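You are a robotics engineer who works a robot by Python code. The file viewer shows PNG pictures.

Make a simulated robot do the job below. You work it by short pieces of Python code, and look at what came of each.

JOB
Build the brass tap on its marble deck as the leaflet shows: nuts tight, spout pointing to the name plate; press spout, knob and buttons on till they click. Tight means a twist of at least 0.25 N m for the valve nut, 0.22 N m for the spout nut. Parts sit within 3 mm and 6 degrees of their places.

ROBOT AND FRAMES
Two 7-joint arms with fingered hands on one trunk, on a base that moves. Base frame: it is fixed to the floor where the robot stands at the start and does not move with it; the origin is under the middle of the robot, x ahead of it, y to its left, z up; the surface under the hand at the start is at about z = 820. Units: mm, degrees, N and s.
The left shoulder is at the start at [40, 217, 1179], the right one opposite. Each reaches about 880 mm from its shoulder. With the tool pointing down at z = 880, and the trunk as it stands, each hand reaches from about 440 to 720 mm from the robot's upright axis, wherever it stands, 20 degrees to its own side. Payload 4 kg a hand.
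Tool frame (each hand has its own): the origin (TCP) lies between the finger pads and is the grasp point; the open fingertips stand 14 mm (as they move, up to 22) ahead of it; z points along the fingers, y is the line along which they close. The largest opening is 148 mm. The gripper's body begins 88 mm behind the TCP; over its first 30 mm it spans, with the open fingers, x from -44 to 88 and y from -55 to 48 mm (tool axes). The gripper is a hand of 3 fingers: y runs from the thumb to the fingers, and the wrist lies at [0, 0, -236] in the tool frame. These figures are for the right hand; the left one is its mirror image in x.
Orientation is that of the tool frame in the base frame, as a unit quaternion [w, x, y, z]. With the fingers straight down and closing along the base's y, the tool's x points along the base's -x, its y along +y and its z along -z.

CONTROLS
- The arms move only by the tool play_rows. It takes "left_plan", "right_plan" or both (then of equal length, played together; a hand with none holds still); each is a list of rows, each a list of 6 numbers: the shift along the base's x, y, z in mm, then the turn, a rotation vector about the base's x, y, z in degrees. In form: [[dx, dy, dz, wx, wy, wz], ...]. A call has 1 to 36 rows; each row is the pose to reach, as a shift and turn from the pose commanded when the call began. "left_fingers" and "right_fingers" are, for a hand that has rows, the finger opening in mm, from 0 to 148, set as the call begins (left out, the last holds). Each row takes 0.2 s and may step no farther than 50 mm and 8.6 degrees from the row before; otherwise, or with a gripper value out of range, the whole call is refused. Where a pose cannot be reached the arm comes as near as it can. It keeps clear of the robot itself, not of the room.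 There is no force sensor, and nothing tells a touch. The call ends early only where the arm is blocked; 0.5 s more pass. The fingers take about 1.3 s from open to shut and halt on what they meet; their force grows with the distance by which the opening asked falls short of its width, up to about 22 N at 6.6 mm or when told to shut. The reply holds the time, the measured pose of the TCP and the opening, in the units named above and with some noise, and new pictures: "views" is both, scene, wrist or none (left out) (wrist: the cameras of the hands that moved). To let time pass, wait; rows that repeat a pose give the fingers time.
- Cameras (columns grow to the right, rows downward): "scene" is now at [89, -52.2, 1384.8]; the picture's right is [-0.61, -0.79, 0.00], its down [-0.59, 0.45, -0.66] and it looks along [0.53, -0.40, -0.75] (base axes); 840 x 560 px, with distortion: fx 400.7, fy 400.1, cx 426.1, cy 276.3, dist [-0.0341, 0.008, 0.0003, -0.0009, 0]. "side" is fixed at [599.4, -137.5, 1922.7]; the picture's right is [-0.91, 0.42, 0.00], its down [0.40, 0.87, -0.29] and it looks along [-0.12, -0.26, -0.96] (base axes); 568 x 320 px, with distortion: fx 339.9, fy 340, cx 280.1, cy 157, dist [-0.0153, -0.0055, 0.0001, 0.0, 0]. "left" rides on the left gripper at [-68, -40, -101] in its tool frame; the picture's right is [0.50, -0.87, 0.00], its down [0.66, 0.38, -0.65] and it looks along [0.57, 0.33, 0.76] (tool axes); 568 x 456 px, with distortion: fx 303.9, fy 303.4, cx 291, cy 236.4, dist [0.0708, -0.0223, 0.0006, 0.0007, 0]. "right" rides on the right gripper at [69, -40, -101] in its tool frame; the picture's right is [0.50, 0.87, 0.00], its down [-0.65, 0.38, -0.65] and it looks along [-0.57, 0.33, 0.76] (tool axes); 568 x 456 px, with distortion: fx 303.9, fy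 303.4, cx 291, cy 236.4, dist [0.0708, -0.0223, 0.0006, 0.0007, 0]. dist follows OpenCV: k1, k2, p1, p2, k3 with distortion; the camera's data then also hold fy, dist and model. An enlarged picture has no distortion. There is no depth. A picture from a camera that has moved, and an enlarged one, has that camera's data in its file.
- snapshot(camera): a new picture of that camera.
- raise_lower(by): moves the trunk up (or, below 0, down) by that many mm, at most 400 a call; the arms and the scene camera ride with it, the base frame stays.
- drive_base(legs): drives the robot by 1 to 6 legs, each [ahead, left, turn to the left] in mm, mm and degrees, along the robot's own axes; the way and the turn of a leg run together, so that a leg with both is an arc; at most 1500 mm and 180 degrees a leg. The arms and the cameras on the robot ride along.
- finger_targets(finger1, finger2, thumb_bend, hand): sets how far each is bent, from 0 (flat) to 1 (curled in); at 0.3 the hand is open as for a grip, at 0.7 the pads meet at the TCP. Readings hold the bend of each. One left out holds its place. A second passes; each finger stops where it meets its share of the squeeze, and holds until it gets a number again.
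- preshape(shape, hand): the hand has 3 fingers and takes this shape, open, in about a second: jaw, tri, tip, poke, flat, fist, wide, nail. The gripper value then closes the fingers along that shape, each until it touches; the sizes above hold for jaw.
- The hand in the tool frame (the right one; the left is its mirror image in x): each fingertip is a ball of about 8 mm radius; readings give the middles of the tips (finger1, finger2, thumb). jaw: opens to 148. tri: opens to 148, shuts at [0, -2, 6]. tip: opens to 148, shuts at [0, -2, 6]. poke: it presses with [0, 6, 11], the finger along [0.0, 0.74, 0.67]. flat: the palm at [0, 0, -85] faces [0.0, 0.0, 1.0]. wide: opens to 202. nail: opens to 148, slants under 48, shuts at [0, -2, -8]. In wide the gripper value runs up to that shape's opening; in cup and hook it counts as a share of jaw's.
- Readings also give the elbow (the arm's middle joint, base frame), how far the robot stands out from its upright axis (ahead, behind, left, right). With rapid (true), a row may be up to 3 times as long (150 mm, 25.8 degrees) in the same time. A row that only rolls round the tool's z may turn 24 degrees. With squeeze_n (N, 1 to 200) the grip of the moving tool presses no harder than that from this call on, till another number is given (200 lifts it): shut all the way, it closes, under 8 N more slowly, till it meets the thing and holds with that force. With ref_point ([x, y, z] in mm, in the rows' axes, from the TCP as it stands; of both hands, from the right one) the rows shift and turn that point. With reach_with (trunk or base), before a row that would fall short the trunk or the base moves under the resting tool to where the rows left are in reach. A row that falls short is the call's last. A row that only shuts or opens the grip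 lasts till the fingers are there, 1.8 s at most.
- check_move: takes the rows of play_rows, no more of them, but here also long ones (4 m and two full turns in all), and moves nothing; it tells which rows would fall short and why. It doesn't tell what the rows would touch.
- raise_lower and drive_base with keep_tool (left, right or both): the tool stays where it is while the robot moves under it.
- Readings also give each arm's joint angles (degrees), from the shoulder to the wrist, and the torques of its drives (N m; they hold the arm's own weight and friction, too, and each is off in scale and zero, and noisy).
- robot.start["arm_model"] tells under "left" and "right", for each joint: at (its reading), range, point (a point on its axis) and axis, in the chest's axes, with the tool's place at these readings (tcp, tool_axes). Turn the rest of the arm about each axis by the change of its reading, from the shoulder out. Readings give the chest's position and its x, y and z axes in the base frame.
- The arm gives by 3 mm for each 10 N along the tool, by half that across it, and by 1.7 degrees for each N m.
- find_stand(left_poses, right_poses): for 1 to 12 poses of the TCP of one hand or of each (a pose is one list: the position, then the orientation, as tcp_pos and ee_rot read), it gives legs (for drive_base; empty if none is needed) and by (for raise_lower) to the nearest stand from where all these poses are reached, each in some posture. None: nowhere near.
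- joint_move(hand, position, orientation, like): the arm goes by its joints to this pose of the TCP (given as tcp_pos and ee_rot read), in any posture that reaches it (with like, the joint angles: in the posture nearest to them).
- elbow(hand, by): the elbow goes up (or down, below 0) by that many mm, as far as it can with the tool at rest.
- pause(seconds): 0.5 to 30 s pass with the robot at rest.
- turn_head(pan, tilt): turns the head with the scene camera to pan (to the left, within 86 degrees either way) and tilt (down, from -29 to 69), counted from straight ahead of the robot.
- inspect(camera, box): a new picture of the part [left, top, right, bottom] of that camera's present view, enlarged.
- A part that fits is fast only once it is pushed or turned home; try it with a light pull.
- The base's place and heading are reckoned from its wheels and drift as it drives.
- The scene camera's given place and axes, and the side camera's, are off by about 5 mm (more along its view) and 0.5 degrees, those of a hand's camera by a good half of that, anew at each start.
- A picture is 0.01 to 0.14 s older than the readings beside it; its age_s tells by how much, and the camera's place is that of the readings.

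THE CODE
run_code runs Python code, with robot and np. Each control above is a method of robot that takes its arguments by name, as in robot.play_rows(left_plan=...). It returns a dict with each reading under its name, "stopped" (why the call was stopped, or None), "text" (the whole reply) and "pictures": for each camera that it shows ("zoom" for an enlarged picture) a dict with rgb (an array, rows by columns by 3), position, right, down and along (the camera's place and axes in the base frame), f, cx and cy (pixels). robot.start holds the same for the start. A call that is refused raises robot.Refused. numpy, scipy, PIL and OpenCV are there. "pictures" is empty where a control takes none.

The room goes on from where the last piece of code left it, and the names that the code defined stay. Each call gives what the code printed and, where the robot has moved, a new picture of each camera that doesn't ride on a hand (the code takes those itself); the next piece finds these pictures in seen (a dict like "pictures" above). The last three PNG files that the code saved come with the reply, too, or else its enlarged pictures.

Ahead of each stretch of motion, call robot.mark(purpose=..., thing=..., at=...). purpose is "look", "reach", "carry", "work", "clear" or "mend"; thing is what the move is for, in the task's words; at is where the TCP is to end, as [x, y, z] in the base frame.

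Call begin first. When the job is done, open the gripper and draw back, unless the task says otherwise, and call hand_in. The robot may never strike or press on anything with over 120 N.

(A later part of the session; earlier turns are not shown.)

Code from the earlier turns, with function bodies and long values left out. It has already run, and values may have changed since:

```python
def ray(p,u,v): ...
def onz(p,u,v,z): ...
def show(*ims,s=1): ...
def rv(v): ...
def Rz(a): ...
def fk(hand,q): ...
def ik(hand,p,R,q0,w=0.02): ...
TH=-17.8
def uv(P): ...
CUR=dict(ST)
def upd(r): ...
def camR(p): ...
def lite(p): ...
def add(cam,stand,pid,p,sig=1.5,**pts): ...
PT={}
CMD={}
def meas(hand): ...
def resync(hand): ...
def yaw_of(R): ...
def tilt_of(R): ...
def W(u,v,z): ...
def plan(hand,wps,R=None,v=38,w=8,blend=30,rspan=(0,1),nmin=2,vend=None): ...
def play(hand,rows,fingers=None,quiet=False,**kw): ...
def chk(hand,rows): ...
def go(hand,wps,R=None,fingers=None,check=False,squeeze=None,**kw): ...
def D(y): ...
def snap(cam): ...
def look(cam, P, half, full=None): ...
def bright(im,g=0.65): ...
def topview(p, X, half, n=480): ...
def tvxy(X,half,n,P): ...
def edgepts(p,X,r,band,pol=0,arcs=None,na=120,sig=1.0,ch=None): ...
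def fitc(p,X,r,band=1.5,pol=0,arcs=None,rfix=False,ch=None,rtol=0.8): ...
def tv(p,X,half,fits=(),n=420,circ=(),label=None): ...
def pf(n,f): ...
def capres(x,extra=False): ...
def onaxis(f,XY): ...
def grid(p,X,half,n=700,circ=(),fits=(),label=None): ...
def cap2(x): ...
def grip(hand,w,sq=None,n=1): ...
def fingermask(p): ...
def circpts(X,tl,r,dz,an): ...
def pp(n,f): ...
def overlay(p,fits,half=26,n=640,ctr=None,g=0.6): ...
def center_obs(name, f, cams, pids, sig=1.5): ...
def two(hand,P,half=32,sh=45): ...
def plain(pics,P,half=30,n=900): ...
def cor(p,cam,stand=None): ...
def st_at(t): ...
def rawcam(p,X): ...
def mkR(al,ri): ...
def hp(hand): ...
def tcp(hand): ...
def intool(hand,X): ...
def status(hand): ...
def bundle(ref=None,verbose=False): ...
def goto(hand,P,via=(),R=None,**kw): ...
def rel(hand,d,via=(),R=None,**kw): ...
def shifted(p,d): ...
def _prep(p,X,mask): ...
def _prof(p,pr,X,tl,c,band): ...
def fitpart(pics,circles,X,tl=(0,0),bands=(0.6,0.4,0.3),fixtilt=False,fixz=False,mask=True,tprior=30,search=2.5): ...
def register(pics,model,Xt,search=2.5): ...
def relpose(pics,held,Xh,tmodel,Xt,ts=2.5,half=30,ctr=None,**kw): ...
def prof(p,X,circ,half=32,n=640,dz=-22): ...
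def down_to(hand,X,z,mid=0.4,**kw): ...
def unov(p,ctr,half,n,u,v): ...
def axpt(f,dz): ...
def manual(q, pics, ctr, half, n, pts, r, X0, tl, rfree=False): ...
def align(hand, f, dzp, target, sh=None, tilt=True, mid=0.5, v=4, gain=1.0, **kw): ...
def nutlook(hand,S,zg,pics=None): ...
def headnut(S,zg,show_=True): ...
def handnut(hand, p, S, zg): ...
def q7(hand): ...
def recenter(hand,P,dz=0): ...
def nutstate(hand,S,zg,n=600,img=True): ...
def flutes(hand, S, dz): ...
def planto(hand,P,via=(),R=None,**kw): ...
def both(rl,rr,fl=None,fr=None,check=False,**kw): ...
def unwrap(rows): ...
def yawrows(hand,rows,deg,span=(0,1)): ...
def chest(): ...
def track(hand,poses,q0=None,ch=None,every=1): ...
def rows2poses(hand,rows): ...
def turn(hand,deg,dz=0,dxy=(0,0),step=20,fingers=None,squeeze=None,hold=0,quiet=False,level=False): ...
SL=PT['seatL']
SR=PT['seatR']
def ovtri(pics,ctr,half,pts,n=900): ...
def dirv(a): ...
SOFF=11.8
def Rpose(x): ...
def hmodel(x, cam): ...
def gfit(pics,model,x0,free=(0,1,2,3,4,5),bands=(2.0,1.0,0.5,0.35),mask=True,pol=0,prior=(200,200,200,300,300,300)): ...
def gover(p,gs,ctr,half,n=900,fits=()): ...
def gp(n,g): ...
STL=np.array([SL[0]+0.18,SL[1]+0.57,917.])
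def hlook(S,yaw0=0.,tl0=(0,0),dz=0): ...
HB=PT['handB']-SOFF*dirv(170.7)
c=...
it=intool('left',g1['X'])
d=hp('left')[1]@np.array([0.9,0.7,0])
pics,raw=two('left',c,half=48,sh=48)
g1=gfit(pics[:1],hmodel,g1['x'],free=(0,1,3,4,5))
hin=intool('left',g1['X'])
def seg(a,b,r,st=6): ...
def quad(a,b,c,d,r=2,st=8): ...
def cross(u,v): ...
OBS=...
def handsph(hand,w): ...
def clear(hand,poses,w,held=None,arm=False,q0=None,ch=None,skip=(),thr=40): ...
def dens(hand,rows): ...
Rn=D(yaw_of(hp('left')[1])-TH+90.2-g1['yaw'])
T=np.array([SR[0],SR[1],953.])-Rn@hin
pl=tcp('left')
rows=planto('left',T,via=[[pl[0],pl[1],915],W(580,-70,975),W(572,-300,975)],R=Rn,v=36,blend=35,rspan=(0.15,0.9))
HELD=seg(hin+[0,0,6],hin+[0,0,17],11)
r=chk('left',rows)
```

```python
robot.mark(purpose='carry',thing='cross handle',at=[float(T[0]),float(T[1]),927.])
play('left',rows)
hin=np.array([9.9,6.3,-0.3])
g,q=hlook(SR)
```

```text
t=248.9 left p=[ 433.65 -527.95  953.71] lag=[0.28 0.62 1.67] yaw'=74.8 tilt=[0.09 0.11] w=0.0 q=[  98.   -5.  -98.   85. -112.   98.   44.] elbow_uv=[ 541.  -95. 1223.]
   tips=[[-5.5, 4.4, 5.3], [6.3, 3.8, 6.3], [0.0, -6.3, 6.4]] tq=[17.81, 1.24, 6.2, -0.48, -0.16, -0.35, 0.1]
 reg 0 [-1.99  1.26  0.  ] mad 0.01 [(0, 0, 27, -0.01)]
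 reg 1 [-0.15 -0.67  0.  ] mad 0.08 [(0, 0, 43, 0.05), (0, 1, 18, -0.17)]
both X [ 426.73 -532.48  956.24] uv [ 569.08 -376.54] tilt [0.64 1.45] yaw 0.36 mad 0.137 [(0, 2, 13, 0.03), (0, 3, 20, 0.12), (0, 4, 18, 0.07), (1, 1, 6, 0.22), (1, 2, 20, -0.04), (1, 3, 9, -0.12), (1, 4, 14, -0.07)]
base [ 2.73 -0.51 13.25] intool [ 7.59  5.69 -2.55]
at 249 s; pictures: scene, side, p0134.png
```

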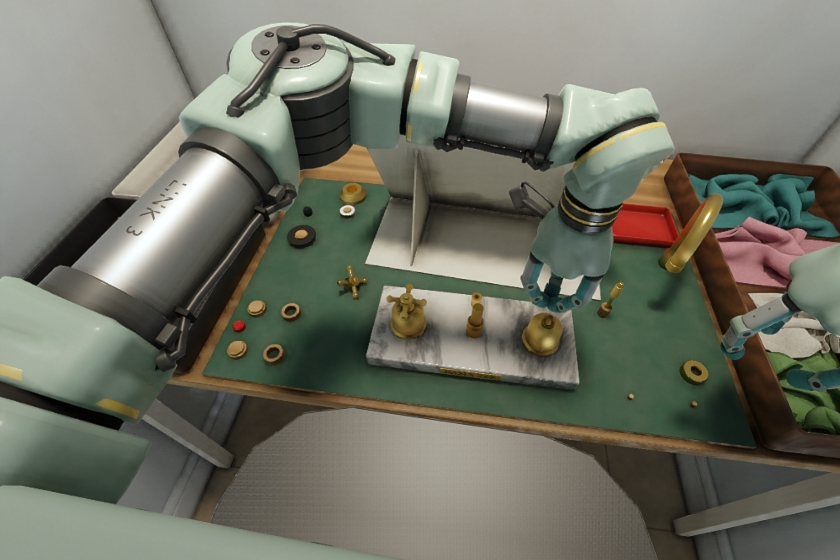

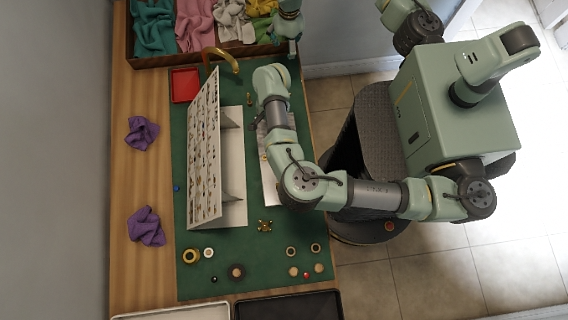

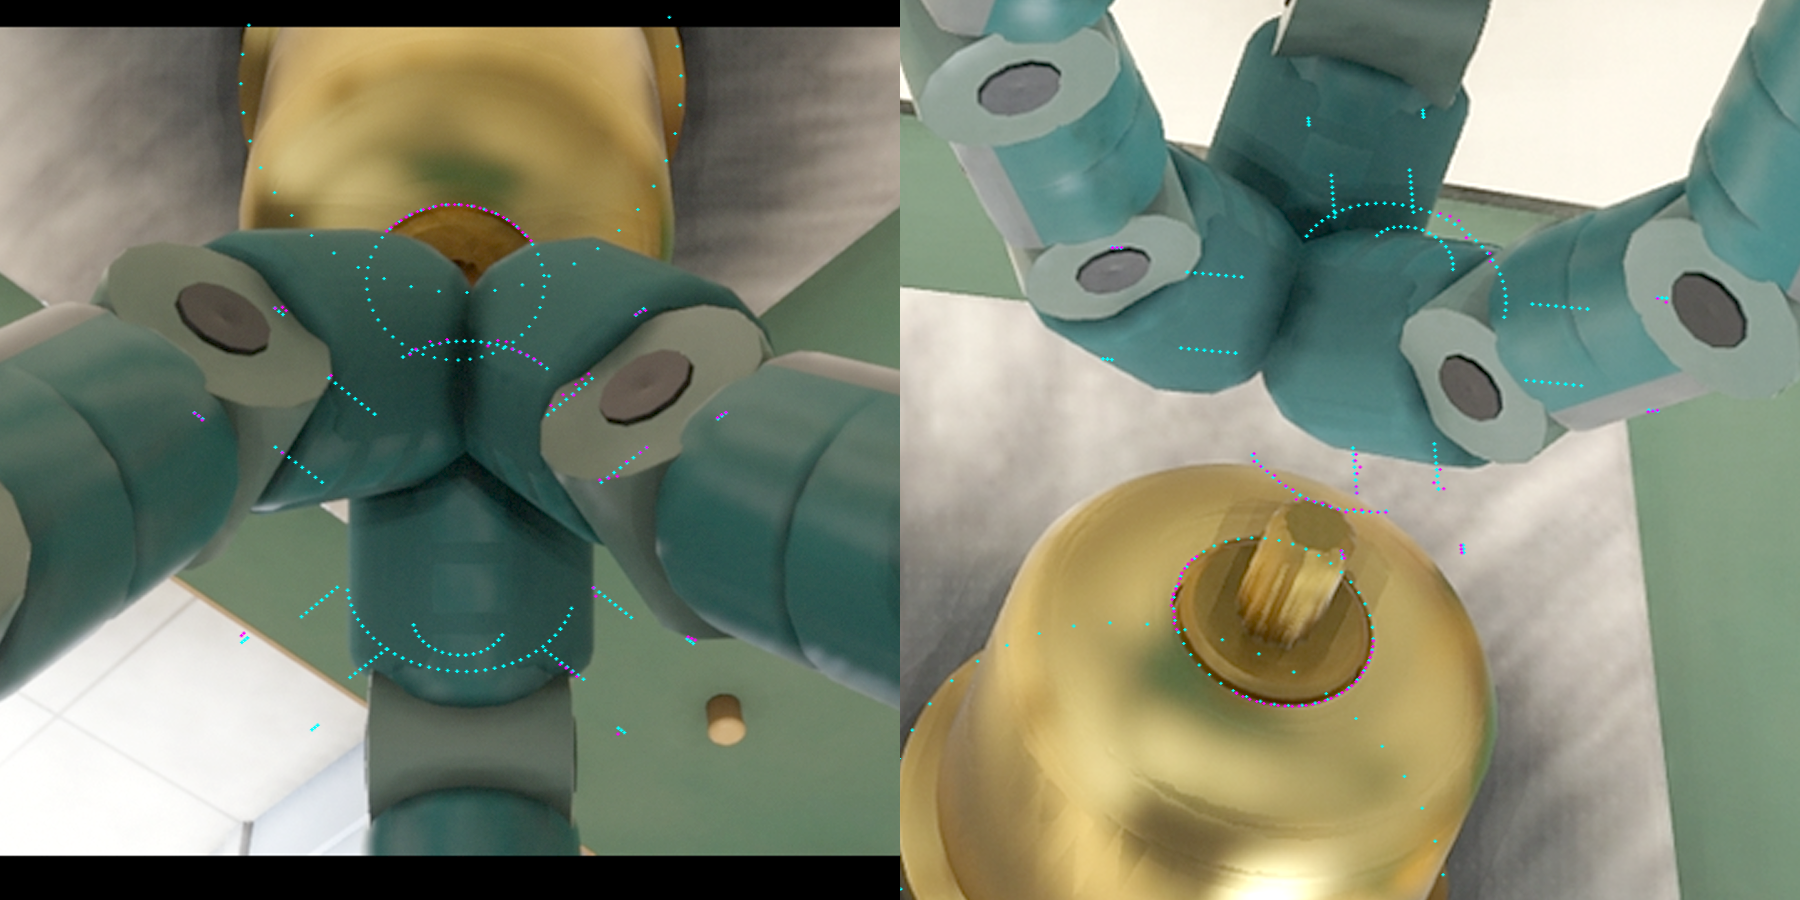

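```python
s=cor(snap('scene'),'scene');X=onz(s,351,281,842);print(uv(X))
a=cor(look('scene',X,50),'scene');a2=cor(look('side',X,50),'side')
show(np.hstack([overlay(a,[],ctr=X,half=50,n=900),overlay(a2,[],ctr=X,half=50,n=900)]))
c2=np.array([SL[0],SL[1],905.]);p=cor(look('scene',c2,55),'scene');q,gs=register([p],[(28.3,-45.7,(0,80),0)],[SL[0],SL[1],899.7])
g4=gfit(q,hmodel,np.r_[STL[:2],926.5,0,0,0.3],free=(0,1,5));gp('left handle',g4)
show(gover(q[0],[g4],c2,45,n=900,fits=gs));XB=X
print(CUR['text'])
```

```text
[644.21 -60.65 842.  ]
 reg 0 [ 2.2  -0.37  0.  ] mad 0.02 [(0, 0, 32, 0.0)]
left handle X [ 483.67 -338.15  926.5 ] uv [ 563.89 -174.11] tilt [0. 0.] yaw 0.70 mad 0.105 [(0, 0, 16, -0.11), (0, 1, 34, 0.01), (0, 2, 9, -0.12), (0, 3, 62, 0.04), (0, 4, 24, 0.13)]
time: 248.9
left_tcp_pos: [434.2, -529.2, 952.0]
left_ee_rot: [0.001, -0.477, 0.879, 0.0]
left_width: 0.0
left_shape: jaw
left_bend: [0.7, 0.7, 0.7]
left_fingertips: [[-5.5, 4.4, 5.3], [6.3, 3.8, 6.3], [0.0, -6.3, 6.4]]
left_joint angles: [97.7, -5.1, -98.2, 85.2, -111.7, 98.3, 44.5]
left_joint torques: [17.81, 1.24, 6.2, -0.48, -0.16, -0.35, 0.1]
left_elbow: [486.1, -255.9, 1223.5]
right_tcp_pos: [291.8, -725.1, 999.8]
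right_ee_rot: [0.002, -0.409, 0.912, -0.001]
right_width: 52.5
right_shape: jaw
right_bend: [0.55, 0.55, 0.56]
right_fingertips: [[29.9, 17.7, 5.9], [-31.7, 16.0, 6.5], [0.0, -34.9, 6.3]]
right_joint angles: [99.1, 73.0, -88.4, 126.9, -122.2, 118.8, 37.4]
right_joint torques: [13.99, -1.56, 5.12, -1.08, -0.02, -0.02, -0.05]
right_elbow: [48.3, -859.3, 1202.2]
left joints allow a turn about the tool's z of: [210.0, -150.0]
trunk travel left (down, up): [-350.0, 156.0]
robot x, y, heading: [60.3, -273.5, -18.2]
stands out: [516.0, 276.0, 276.0, 628.0]
chest position: [62.4, -279.8, 1179.9]
chest axes: [[0.9492, -0.3146, -0.0041], [0.3146, 0.9492, 0.0023], [0.0031, -0.0035, 1.0]]
head pan, tilt: [8.1, 51.9]
at 249 s; pictures: p0135.png, p0136.png
```

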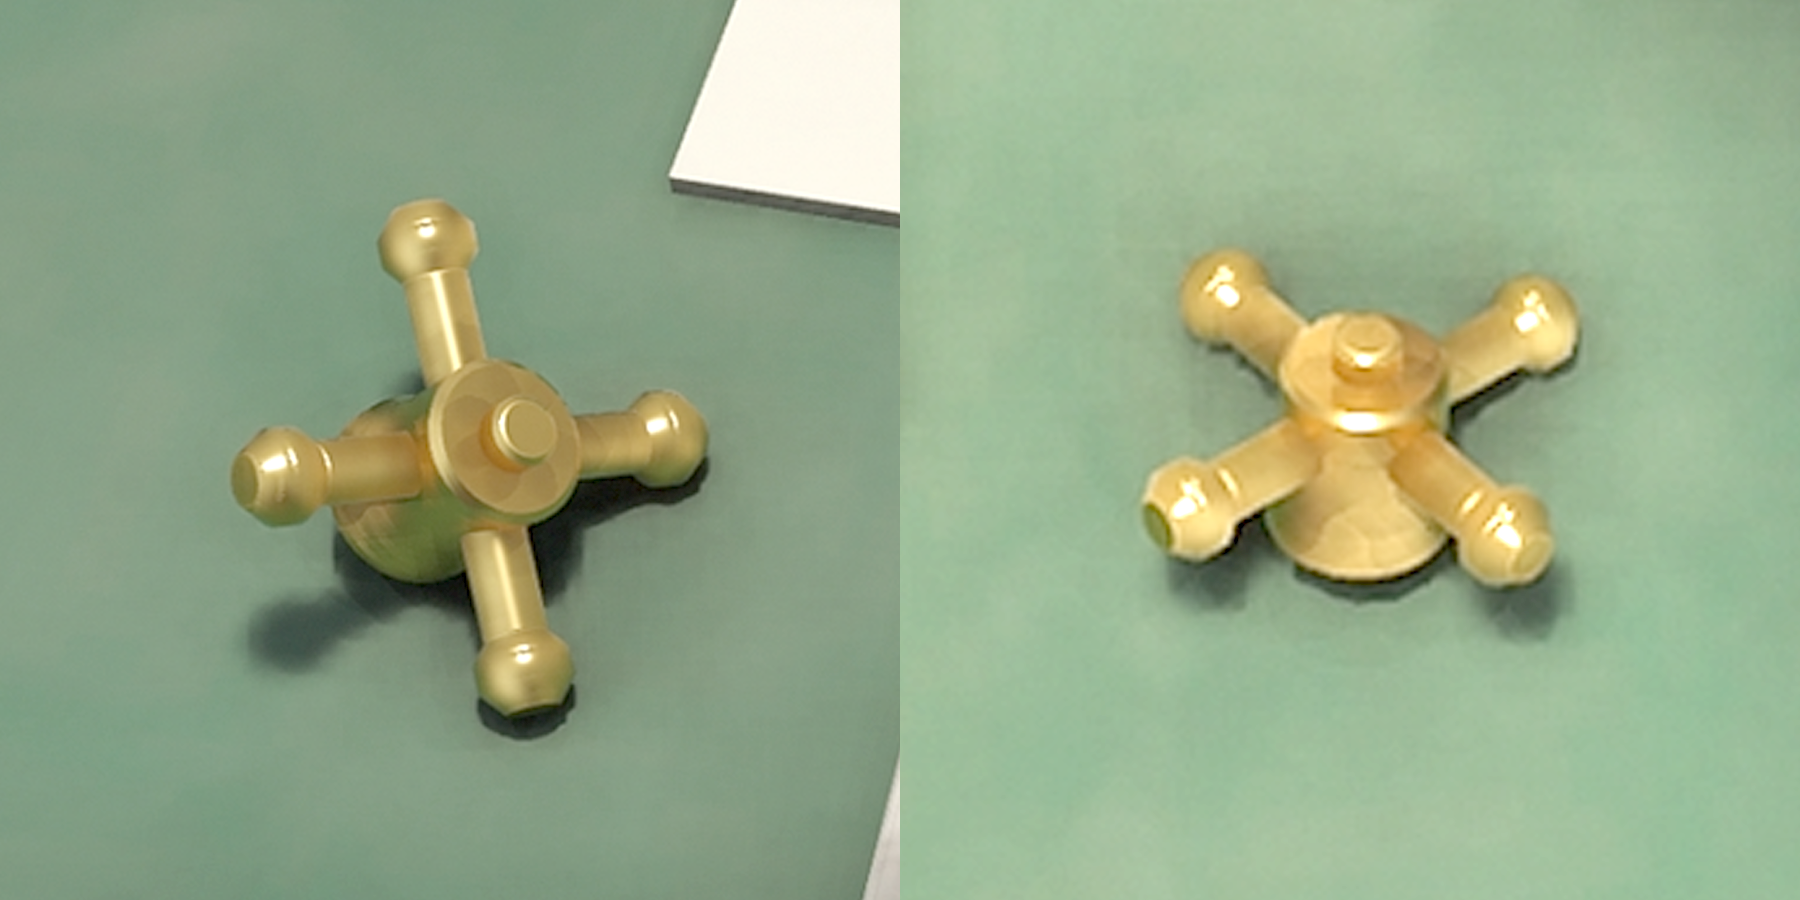

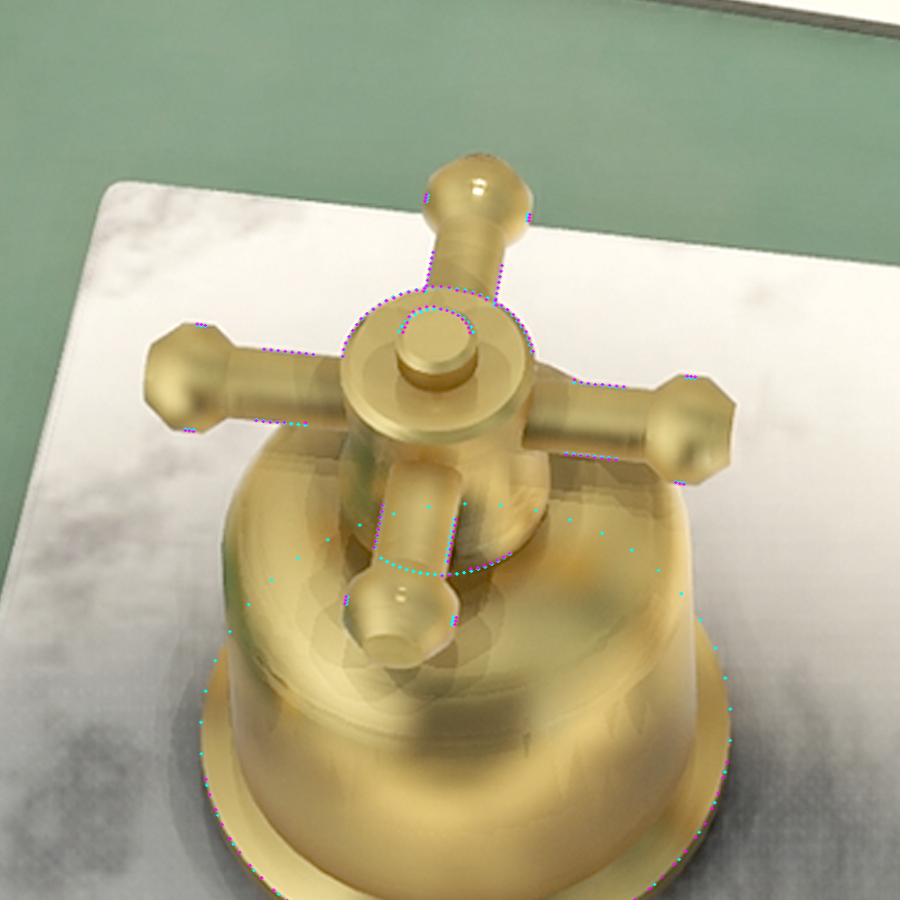

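```python
pts={'peg':((528,430),(1368,340)),'+u+v':((428,241),(1192,508)),'+u-v':((661,438),(1226,295)),'-u-v':((525,672),(1531,322)),'-u+v':((281,475),(1505,535))}
Q={}
for k,pp_ in pts.items():
    Q[k],e=ovtri([a,a2],XB,50,pp_);print(k,uv(Q[k]).round(1),np.round(e,2))
ctr=np.mean([Q[k] for k in Q if k!='peg'],0);ax=np.cross(Q['+u-v']-Q['-u+v'],Q['+u+v']-Q['-u-v']);ax/=np.linalg.norm(ax)
th=np.degrees(np.arccos(ax[2]));dr=ax[:2]/np.linalg.norm(ax[:2]);print(uv(ctr),th,np.degrees(np.arctan2(*uv(ax)[1::-1])))
Rt=rv(np.radians([-dr[1]*th,dr[0]*th,0]));e=Rz(-TH)@Rt.T@(Q['+u+v']-Q['-u-v']);yw=np.degrees(np.arctan2(e[1],e[0]))
g=gfit([a,a2],hmodel,np.r_[ctr+11*ax,dr*th,yw]);gp('tilted',g)
show(np.hstack([gover(a,[g],XB,45),gover(a2,[g],XB,45)]))
Rh=Rpose(g['x']);ax=Rh[:,2];dr=np.r_[ax[:2]/np.linalg.norm(ax[:2]),0];th=np.arccos(ax[2]);lo=dr*np.cos(th)-np.array([0,0,np.sin(th)])
piv=g['X']-26*ax+10.4*lo;edge=g['X']-4.3*ax+9.5*lo
print('pivot',uv(piv),'edge',uv(edge),'dir',np.degrees(np.arctan2(*uv(dr)[1::-1])),np.degrees(th))
s=cor(snap('scene'),'scene');show(bright(topview(s,W(690,-100,829.5),130,900)))
```

```text
peg [640.7 -71.5 851.8] [0.25 0.25]
+u+v [661.7 -55.4 856.4] [0.25 0.25]
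+u-v [656.4 -80.5 832.3] [0.05 0.05]
-u-v [622.7 -73.2 831.8] [0.04 0.04]
-u+v [628.  -48.1 855.8] [0.07 0.07]
[642.24 -64.31 844.06] 43.15553769116259 -103.23971335737608
tilted X [ 588.19 -264.04  851.85] uv [640.75 -71.59] tilt [-21.26 -37.02] yaw 32.71 mad 0.055 [(0, 0, 16, 0.01), (0, 1, 31, 0.07), (0, 2, 20, 0.02), (0, 3, 62, 0.02), (0, 4, 24, 0.07), (1, 0, 16, 0.03), (1, 1, 31, -0.09), (1, 2, 20, 0.06), (1, 3, 63, 0.03), (1, 4, 24, 0.03)]
pivot [642.84 -61.83 825.69] edge [639.9  -75.57 842.25] dir -102.07149398749812 42.69089785858976
at 249 s; pictures: p0137.png, p0138.png
```

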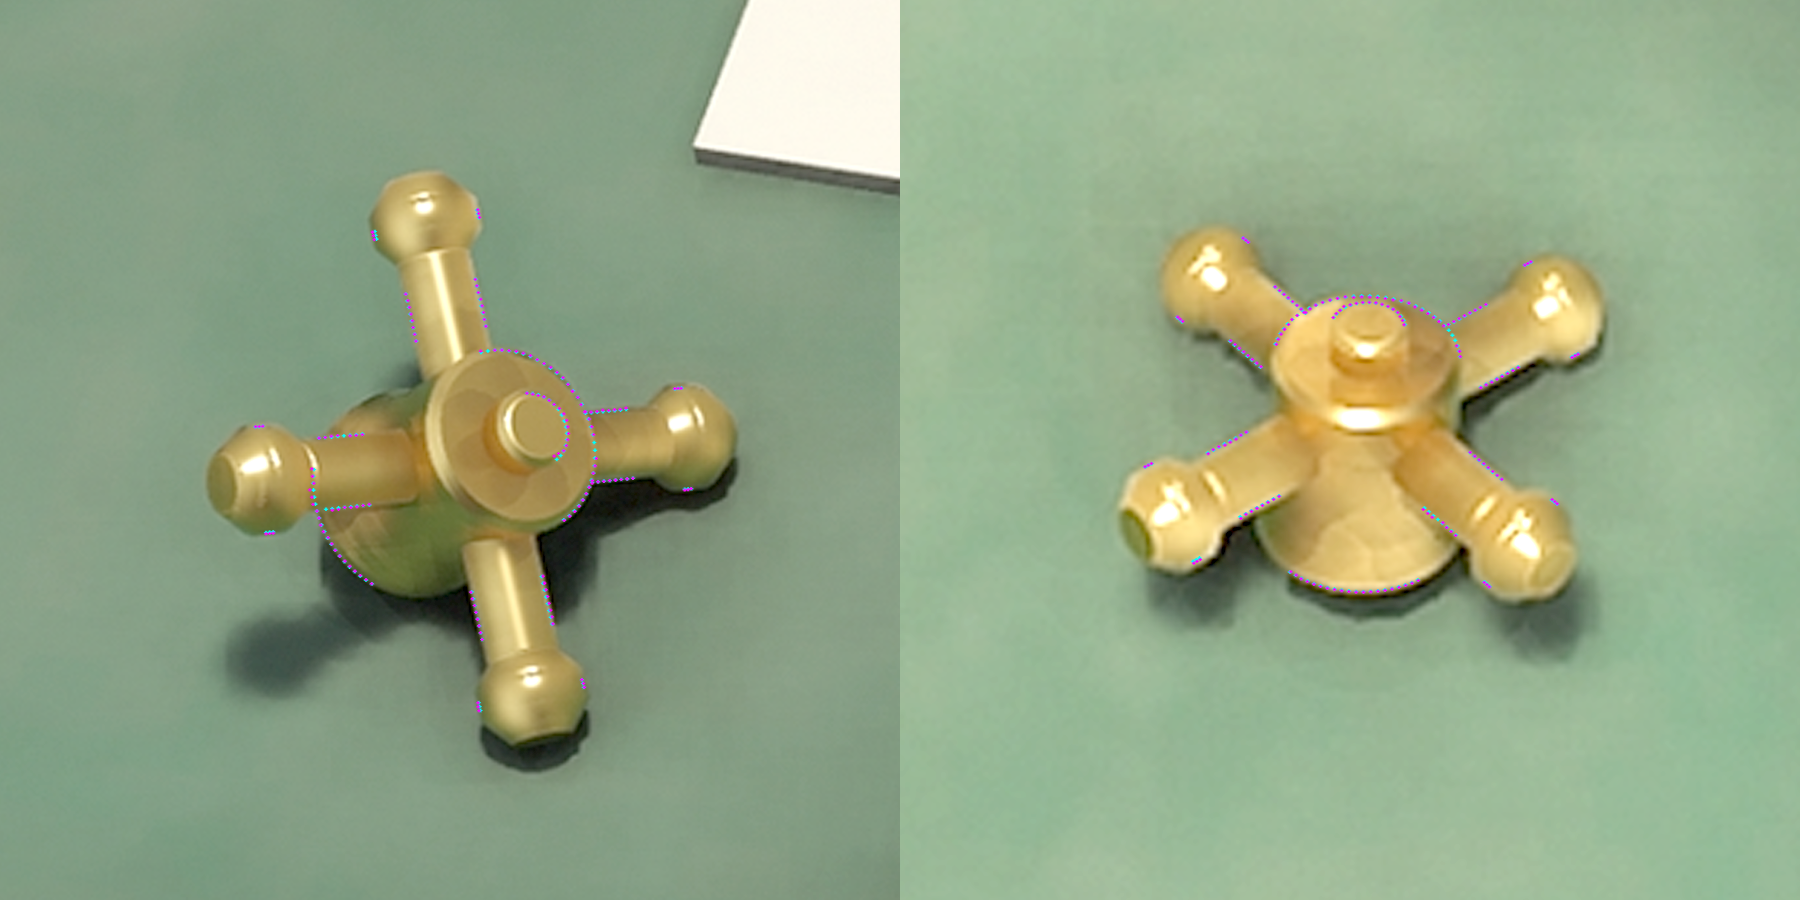

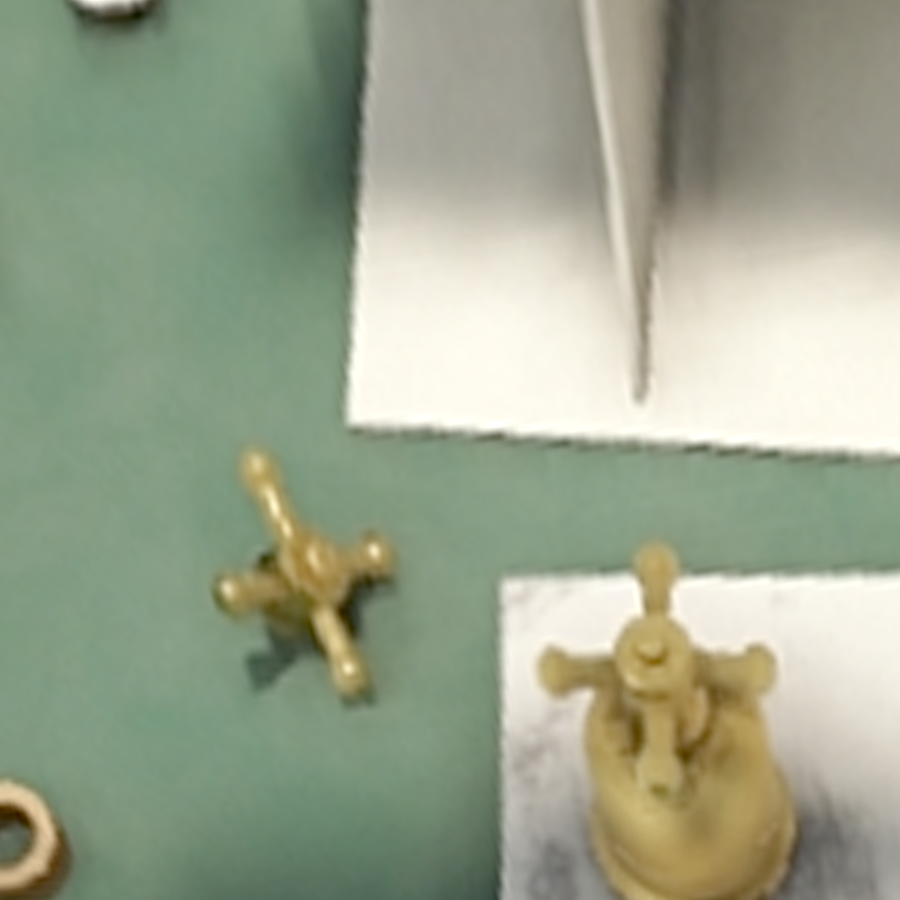

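```python
def onv(p,u,v,vv):
    o,d=ray(p,u,v);o=uv(o);d=uv(d);return o+d*(vv-o[1])/d[1]
f1=uv(onz(s,413,263,829.5));t1=onv(s,419,149,f1[1]-4);f2=uv(onz(s,554,285,829.5));t2=onv(s,587,171,f2[1]-4);print(f1,t1,f2,t2)
OBS['gusset']=np.r_[seg(f1,t1,4),seg(f2,t2,4)]
OBS['deck']=quad((501,-122,851),(634.5,-121,851),(636,-430,851),(502,-431,851),2.5,6)
PIV=piv.copy();PD=-dirv(-102.1)   # push direction
HC=PIV+(46-28.5)*PD;HC[2]=885
pl=tcp('left')
rows=planto('left',HC,via=[W(572,-330,978),W(575,-100,978),[HC[0],HC[1],925]],R=D(-12.1),v=36,blend=35,rspan=(0.05,0.85))
print(np.array([uv(P).round() for P,R in rows2poses('left',rows)]).astype(int).tolist())
b=clear('left',dens('left',rows),66,arm=True);r=chk('left',rows)
clear('left',[(HC*[1,1,0]+[0,0,850],D(-12.1))],66)
```

```text
[ 710.44 -158.23  829.5 ] [ 770.49 -162.23 1030.77] [ 695.39 -412.5   829.5 ] [ 760.39 -416.5  1025.46]
[[575, -361, 958], [573, -341, 970], [573, -312, 977], [573, -282, 977], [573, -253, 977], [574, -223, 977], [574, -193, 977], [575, -164, 977], [575, -134, 977], [581, -106, 973], [597, -84, 961], [617, -68, 946], [637, -53, 931], [647, -45, 910], [647, -45, 893], [647, -45, 884]]
{'leaflet': (30.1, 25, [705, -115, 1051]), 'valveL': (29.6, 18, [588, -165, 966]), 'post': (31.3, 4, [567, -281, 964]), 'valveR': (30.4, 0, [542, -398, 946]), 'deck': (25.4, 31, [637, -90, 875])}
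16 every row is in reach
left fingertips at the last pose, as now bent (base frame): [[610.0, -240.0, 878.0], [599.0, -234.0, 878.0], [599.0, -246.0, 878.0]]
{'deck': (5.9, 0, [634, -104, 861])}
at 249 s; pictures: scene, side
```

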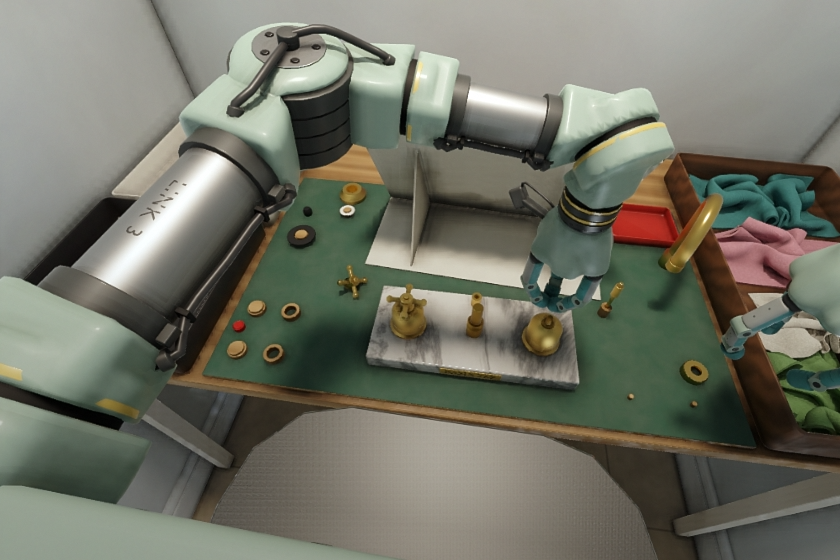

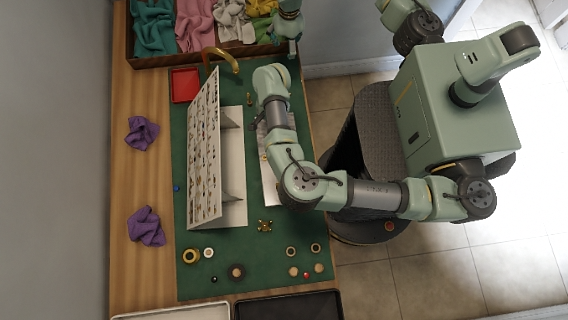

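```python
robot.mark(purpose='mend',thing='cross handle',at=[float(HC[0]),float(HC[1]),850.])
play('left',rows,66)
gT=g;c=g['X']-11*Rpose(g['x'])[:,2]
pics,raw=two('left',c,half=55,sh=55)
g1=gfit(pics[:1],hmodel,gT['x'],free=(0,1));gp('hand',g1)
show(np.hstack([gover(pics[0],[g1],c,55),gover(pics[1],[],c,55)]))
```

```text
t=252.6 left p=[ 602.44 -235.82  885.89] lag=[0.92 1.45 3.23] yaw'=-12.0 tilt=[-0.01  0.15] w=66.1 q=[ 100.   37. -116.  100. -109.   82.  -65.] elbow_uv=[ 488.  173. 1219.]
   tips=[[-36.0, 19.8, 6.2], [35.6, 19.9, 6.1], [-0.4, -40.9, 5.9]] tq=[17.62, -1.26, 6.29, -0.03, -0.11, -0.37, 0.08]
hand X [ 586.97 -263.33  851.85] uv [639.37 -71.29] tilt [-21.26 -37.02] yaw 32.71 mad 0.104 [(0, 0, 16, 0.02), (0, 1, 33, 0.04), (0, 2, 18, 0.06), (0, 3, 60, 0.1), (0, 4, 24, 0.13)]
at 253 s; pictures: scene, side, p0139.png
```

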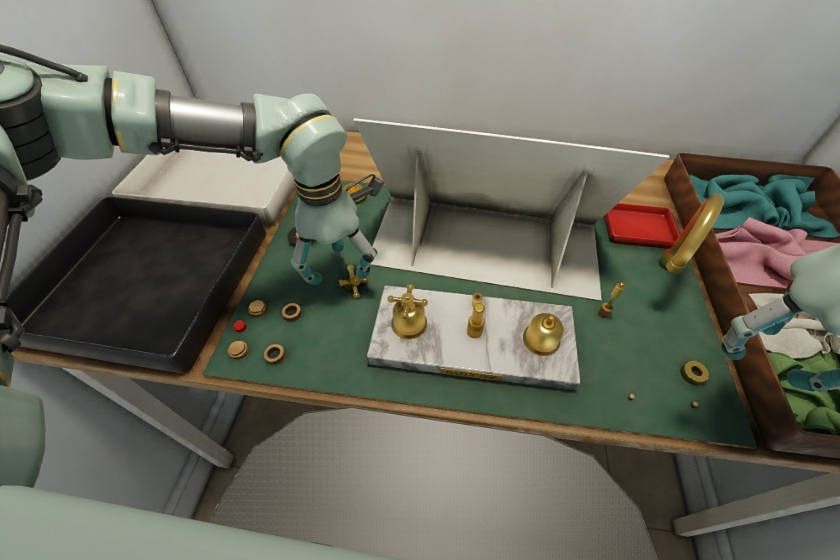

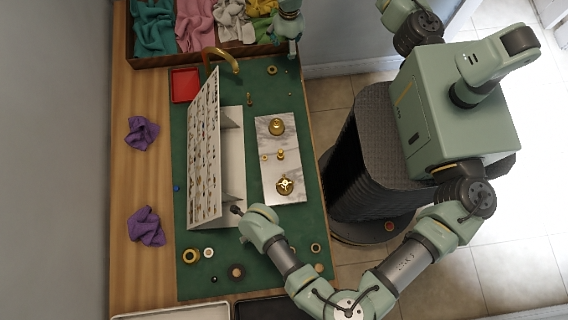

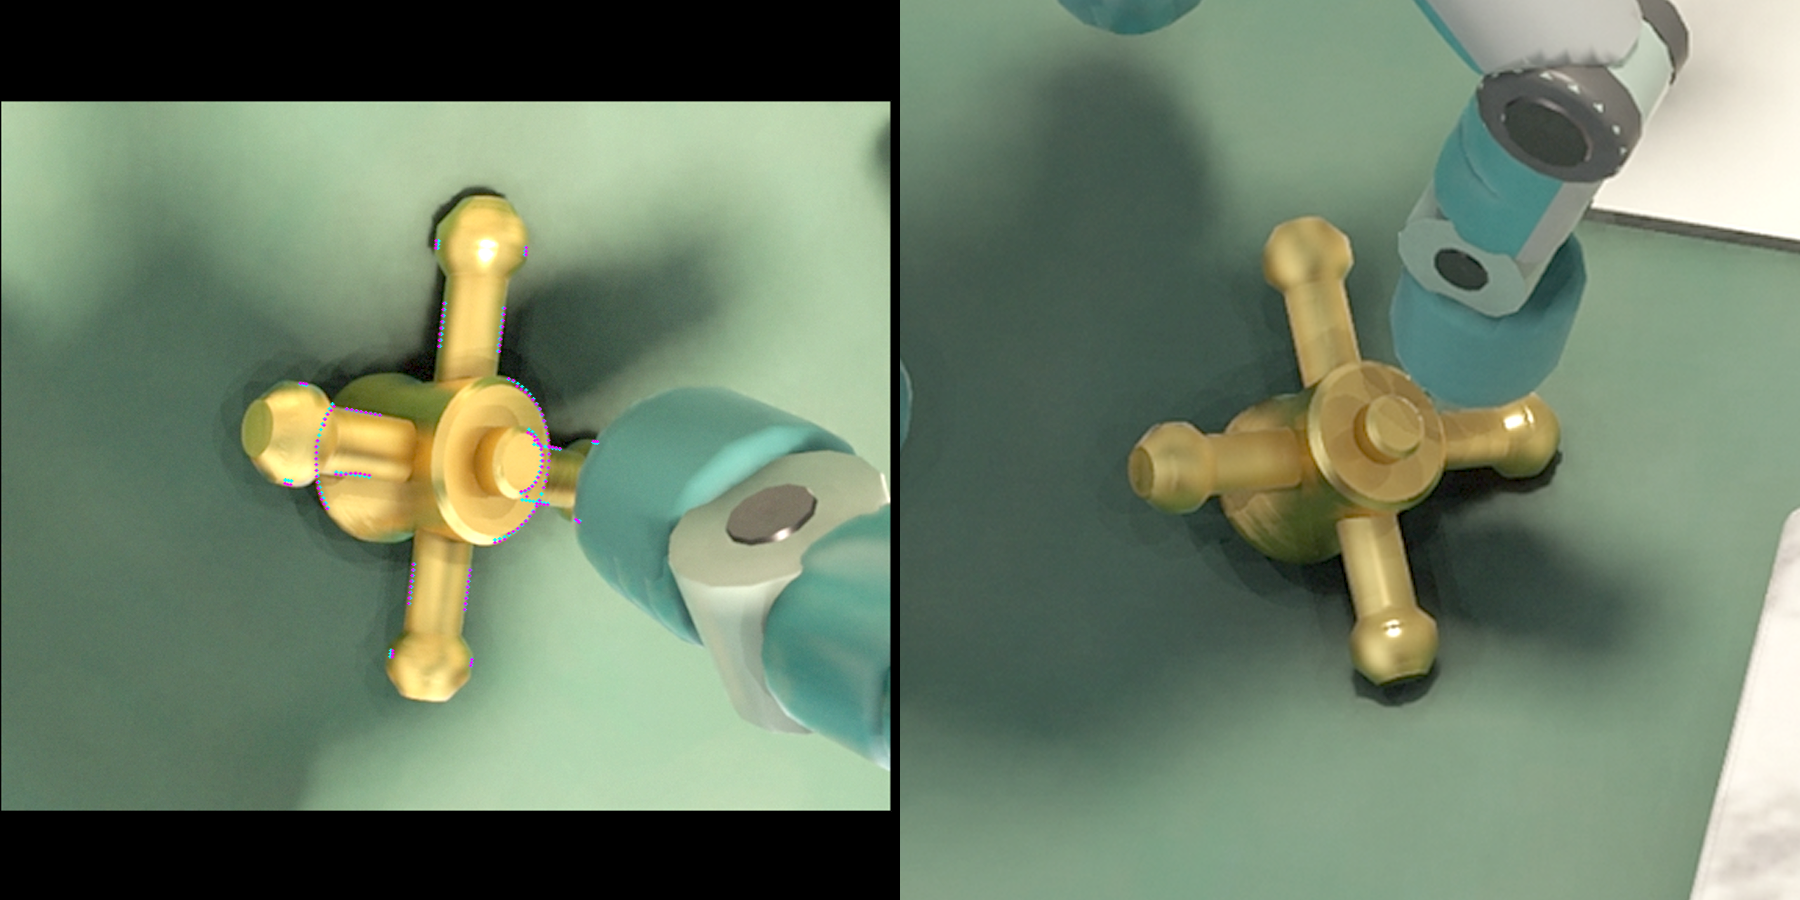

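```python
T=HC+(g1['X']-gT['X']);p=tcp('left');d=np.array([T[0]-p[0],T[1]-p[1],850.3-p[2]]);print(d)
r1=plan('left',[CMD['left'][0]+[d[0],d[1],d[2]*0.4],CMD['left'][0]+d],v=12,blend=8)
arc=[(1.5,0),(3,0.2),(4.5,0.8),(6,2.0),(7.5,3.2),(9,4.2),(10.5,5.0),(12,5.6),(13,6)]
r2=np.array([np.r_[d+PD*a_+[0,0,b_],0,0,0] for a_,b_ in arc])
play('left',np.r_[r1,r1[-1:],r2])
c=PIV+10*PD+[0,0,15]
pics,raw=two('left',c,half=55,sh=55)
show(np.hstack([gover(pics[0],[],c,55),gover(pics[1],[],c,55)]))
```

```text
[ -1.77  -3.68 -35.59]
t=256.0 left p=[ 608.7  -228.52  854.79] lag=[0.61 2.46 0.21] yaw'=-12.0 tilt=[0.01 0.08] w=65.9 q=[  96.   38. -116.   98. -111.   79.  -65.] elbow_uv=[ 486.  171. 1200.]
   tips=[[-36.0, 19.8, 6.2], [35.6, 19.9, 6.1], [-0.4, -40.9, 5.9]] tq=[18.47, -0.23, 6.32, -0.43, 0.01, -0.2, 0.04]
at 256 s; pictures: scene, side, p0140.png
```

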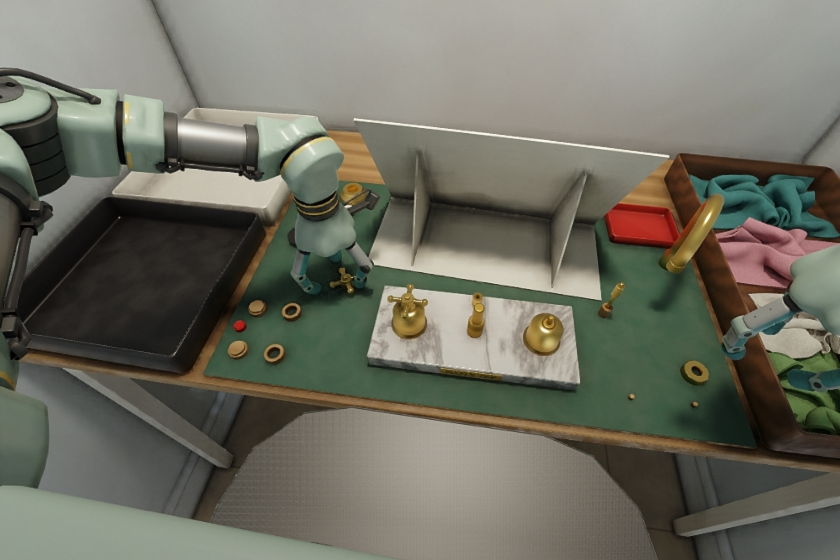

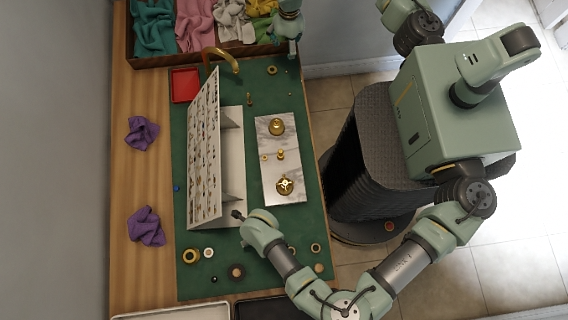

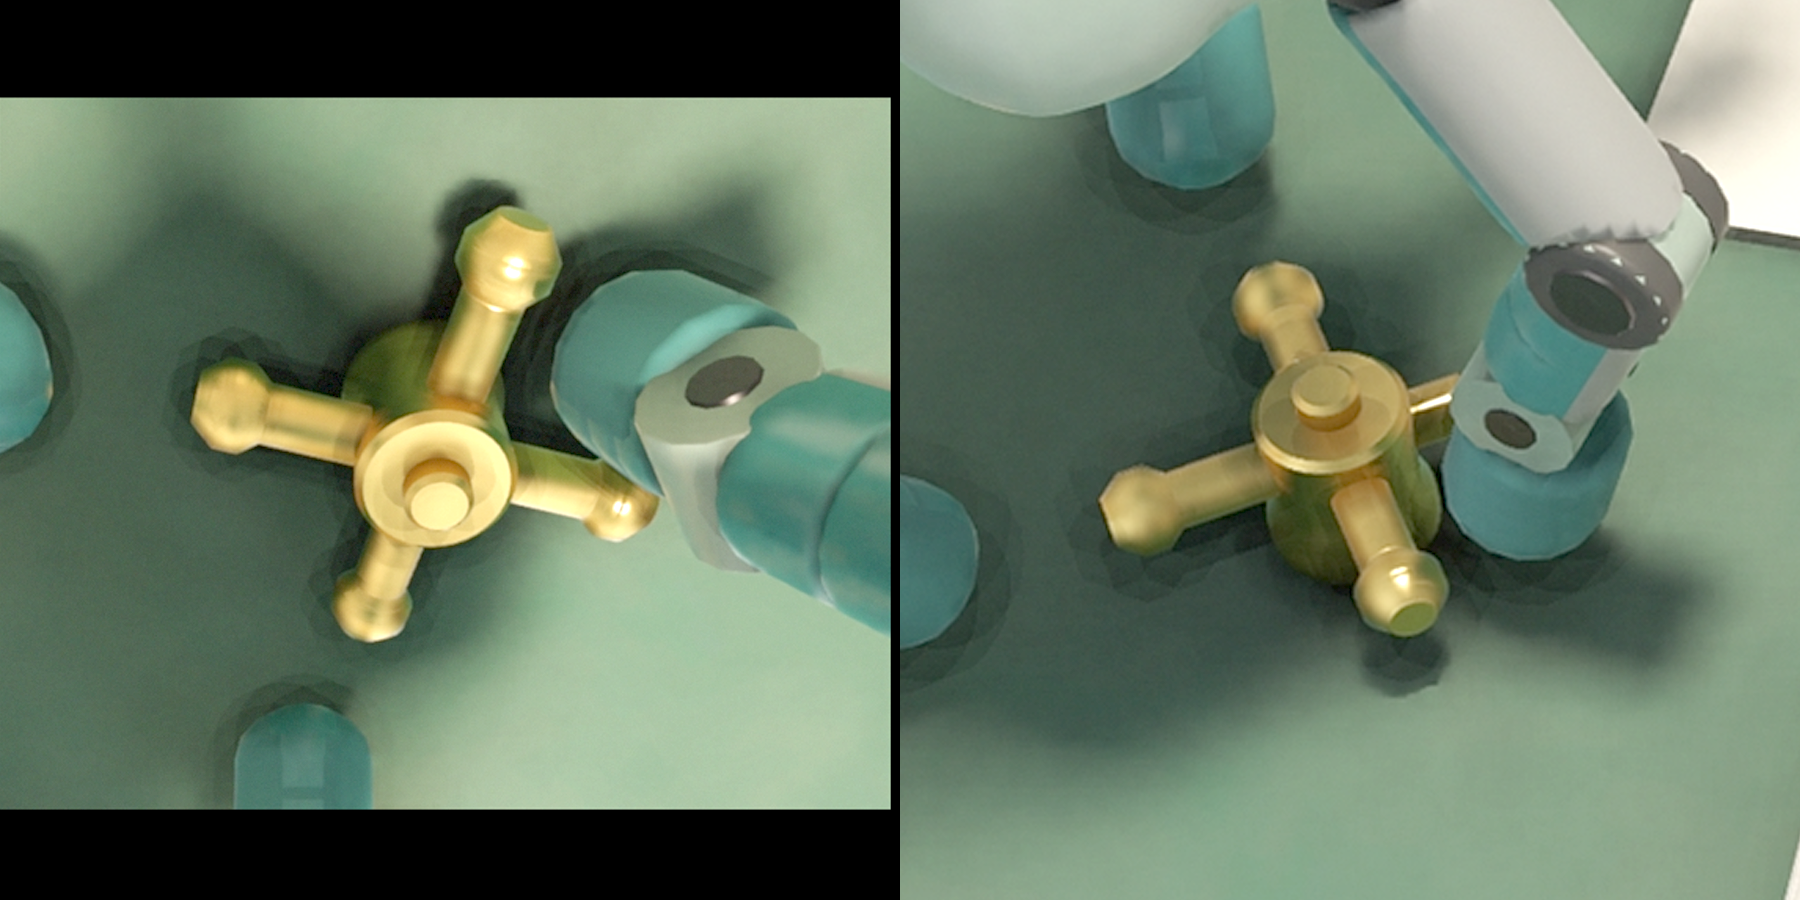

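```python
X0=PIV+10*PD;X0[2]=852.4
g1=gfit(pics,hmodel,np.r_[X0,0,0,33],free=(0,1,5),bands=(3,2,1,0.5,0.35));gp('both',g1)
g1=gfit(pics[:1],hmodel,g1['x'],free=(0,1,5));gp('hand',g1)
show(np.hstack([gover(pics[0],[g1],c,45),gover(pics[1],[g1],c,45)]))
assert g1['mad']<0.16
ty=g1['yaw']-45;PD=dirv(ty+90);T=g1['X']-13.5*PD;T[2]=873;p=tcp('left');print(uv(T),ty)
robot.mark(purpose='mend',thing='cross handle',at=[float(T[0]),float(T[1]),851.])
rel('left',(T-p)*[0.35,0.35,0]+[0,0,878-p[2]],via=[[0,0,14]],v=14,blend=8)
goto('left',T,R=D(ty),fingers=28,v=10)
c=g1['X']-[0,0,11]
pics,raw=two('left',c,half=48,sh=48)
g1=gfit(pics[:1],hmodel,g1['x'],free=(0,1,5));gp('hand',g1);print(intool('left',g1['X']))
show(np.hstack([gover(pics[0],[g1],c,45),gover(pics[1],[],c,45)]))
```

```text
both X [ 598.98 -245.5   852.4 ] uv [645.36 -50.64] tilt [0. 0.] yaw 32.96 mad 0.112 [(0, 0, 11, -0.11), (0, 1, 24, -0.23), (0, 2, 15, 0.27), (0, 3, 53, 0.02), (0, 4, 23, -0.09), (1, 0, 12, 0.06), (1, 1, 32, -0.12), (1, 2, 18, -0.07), (1, 3, 61, -0.02), (1, 4, 18, 0.06)]
hand X [ 600.21 -245.66  852.4 ] uv [646.57 -50.42] tilt [0. 0.] yaw 33.44 mad 0.108 [(0, 0, 16, -0.04), (0, 1, 34, -0.12), (0, 2, 13, -0.22), (0, 3, 64, 0.04), (0, 4, 21, 0.03)]
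[643.87 -63.65 873.  ] -11.562743679096847
t=257.0 left p=[ 601.74 -240.56  878.78] lag=[0.6  1.88 2.41] yaw'=-12.0 tilt=[0.06 0.02] w=65.9 q=[  99.   37. -116.  100. -110.   82.  -64.] elbow_uv=[ 489.  165. 1212.]
   tips=[[-36.0, 19.8, 6.2], [35.6, 19.9, 6.1], [-0.4, -40.9, 5.9]] tq=[18.64, -1.26, 6.39, -0.53, 0.03, -0.21, 0.07]
t=258.0 left p=[ 593.82 -256.35  873.73] lag=[1.13 3.28 1.95] yaw'=-11.5 tilt=[0.02 0.12] w=30.4 q=[  98.   35. -115.  100. -110.   81.  -61.] elbow_uv=[ 498.  156. 1210.]
   tips=[[-18.8, 10.5, 4.7], [19.0, 10.5, 4.5], [-0.2, -21.1, 4.9]] tq=[18.08, -0.91, 6.36, -0.29, -0.04, -0.31, 0.04]
hand X [ 597.82 -245.98  852.4 ] uv [644.4  -51.46] tilt [0. 0.] yaw 32.72 mad 0.090 [(0, 0, 16, 0.04), (0, 1, 30, -0.01), (0, 2, 11, 0.19), (0, 3, 48, 0.09), (0, 4, 15, 0.09)]
[ 1.56 10.96 21.35]
at 258 s; pictures: scene, side, p0141.png, p0142.png
```

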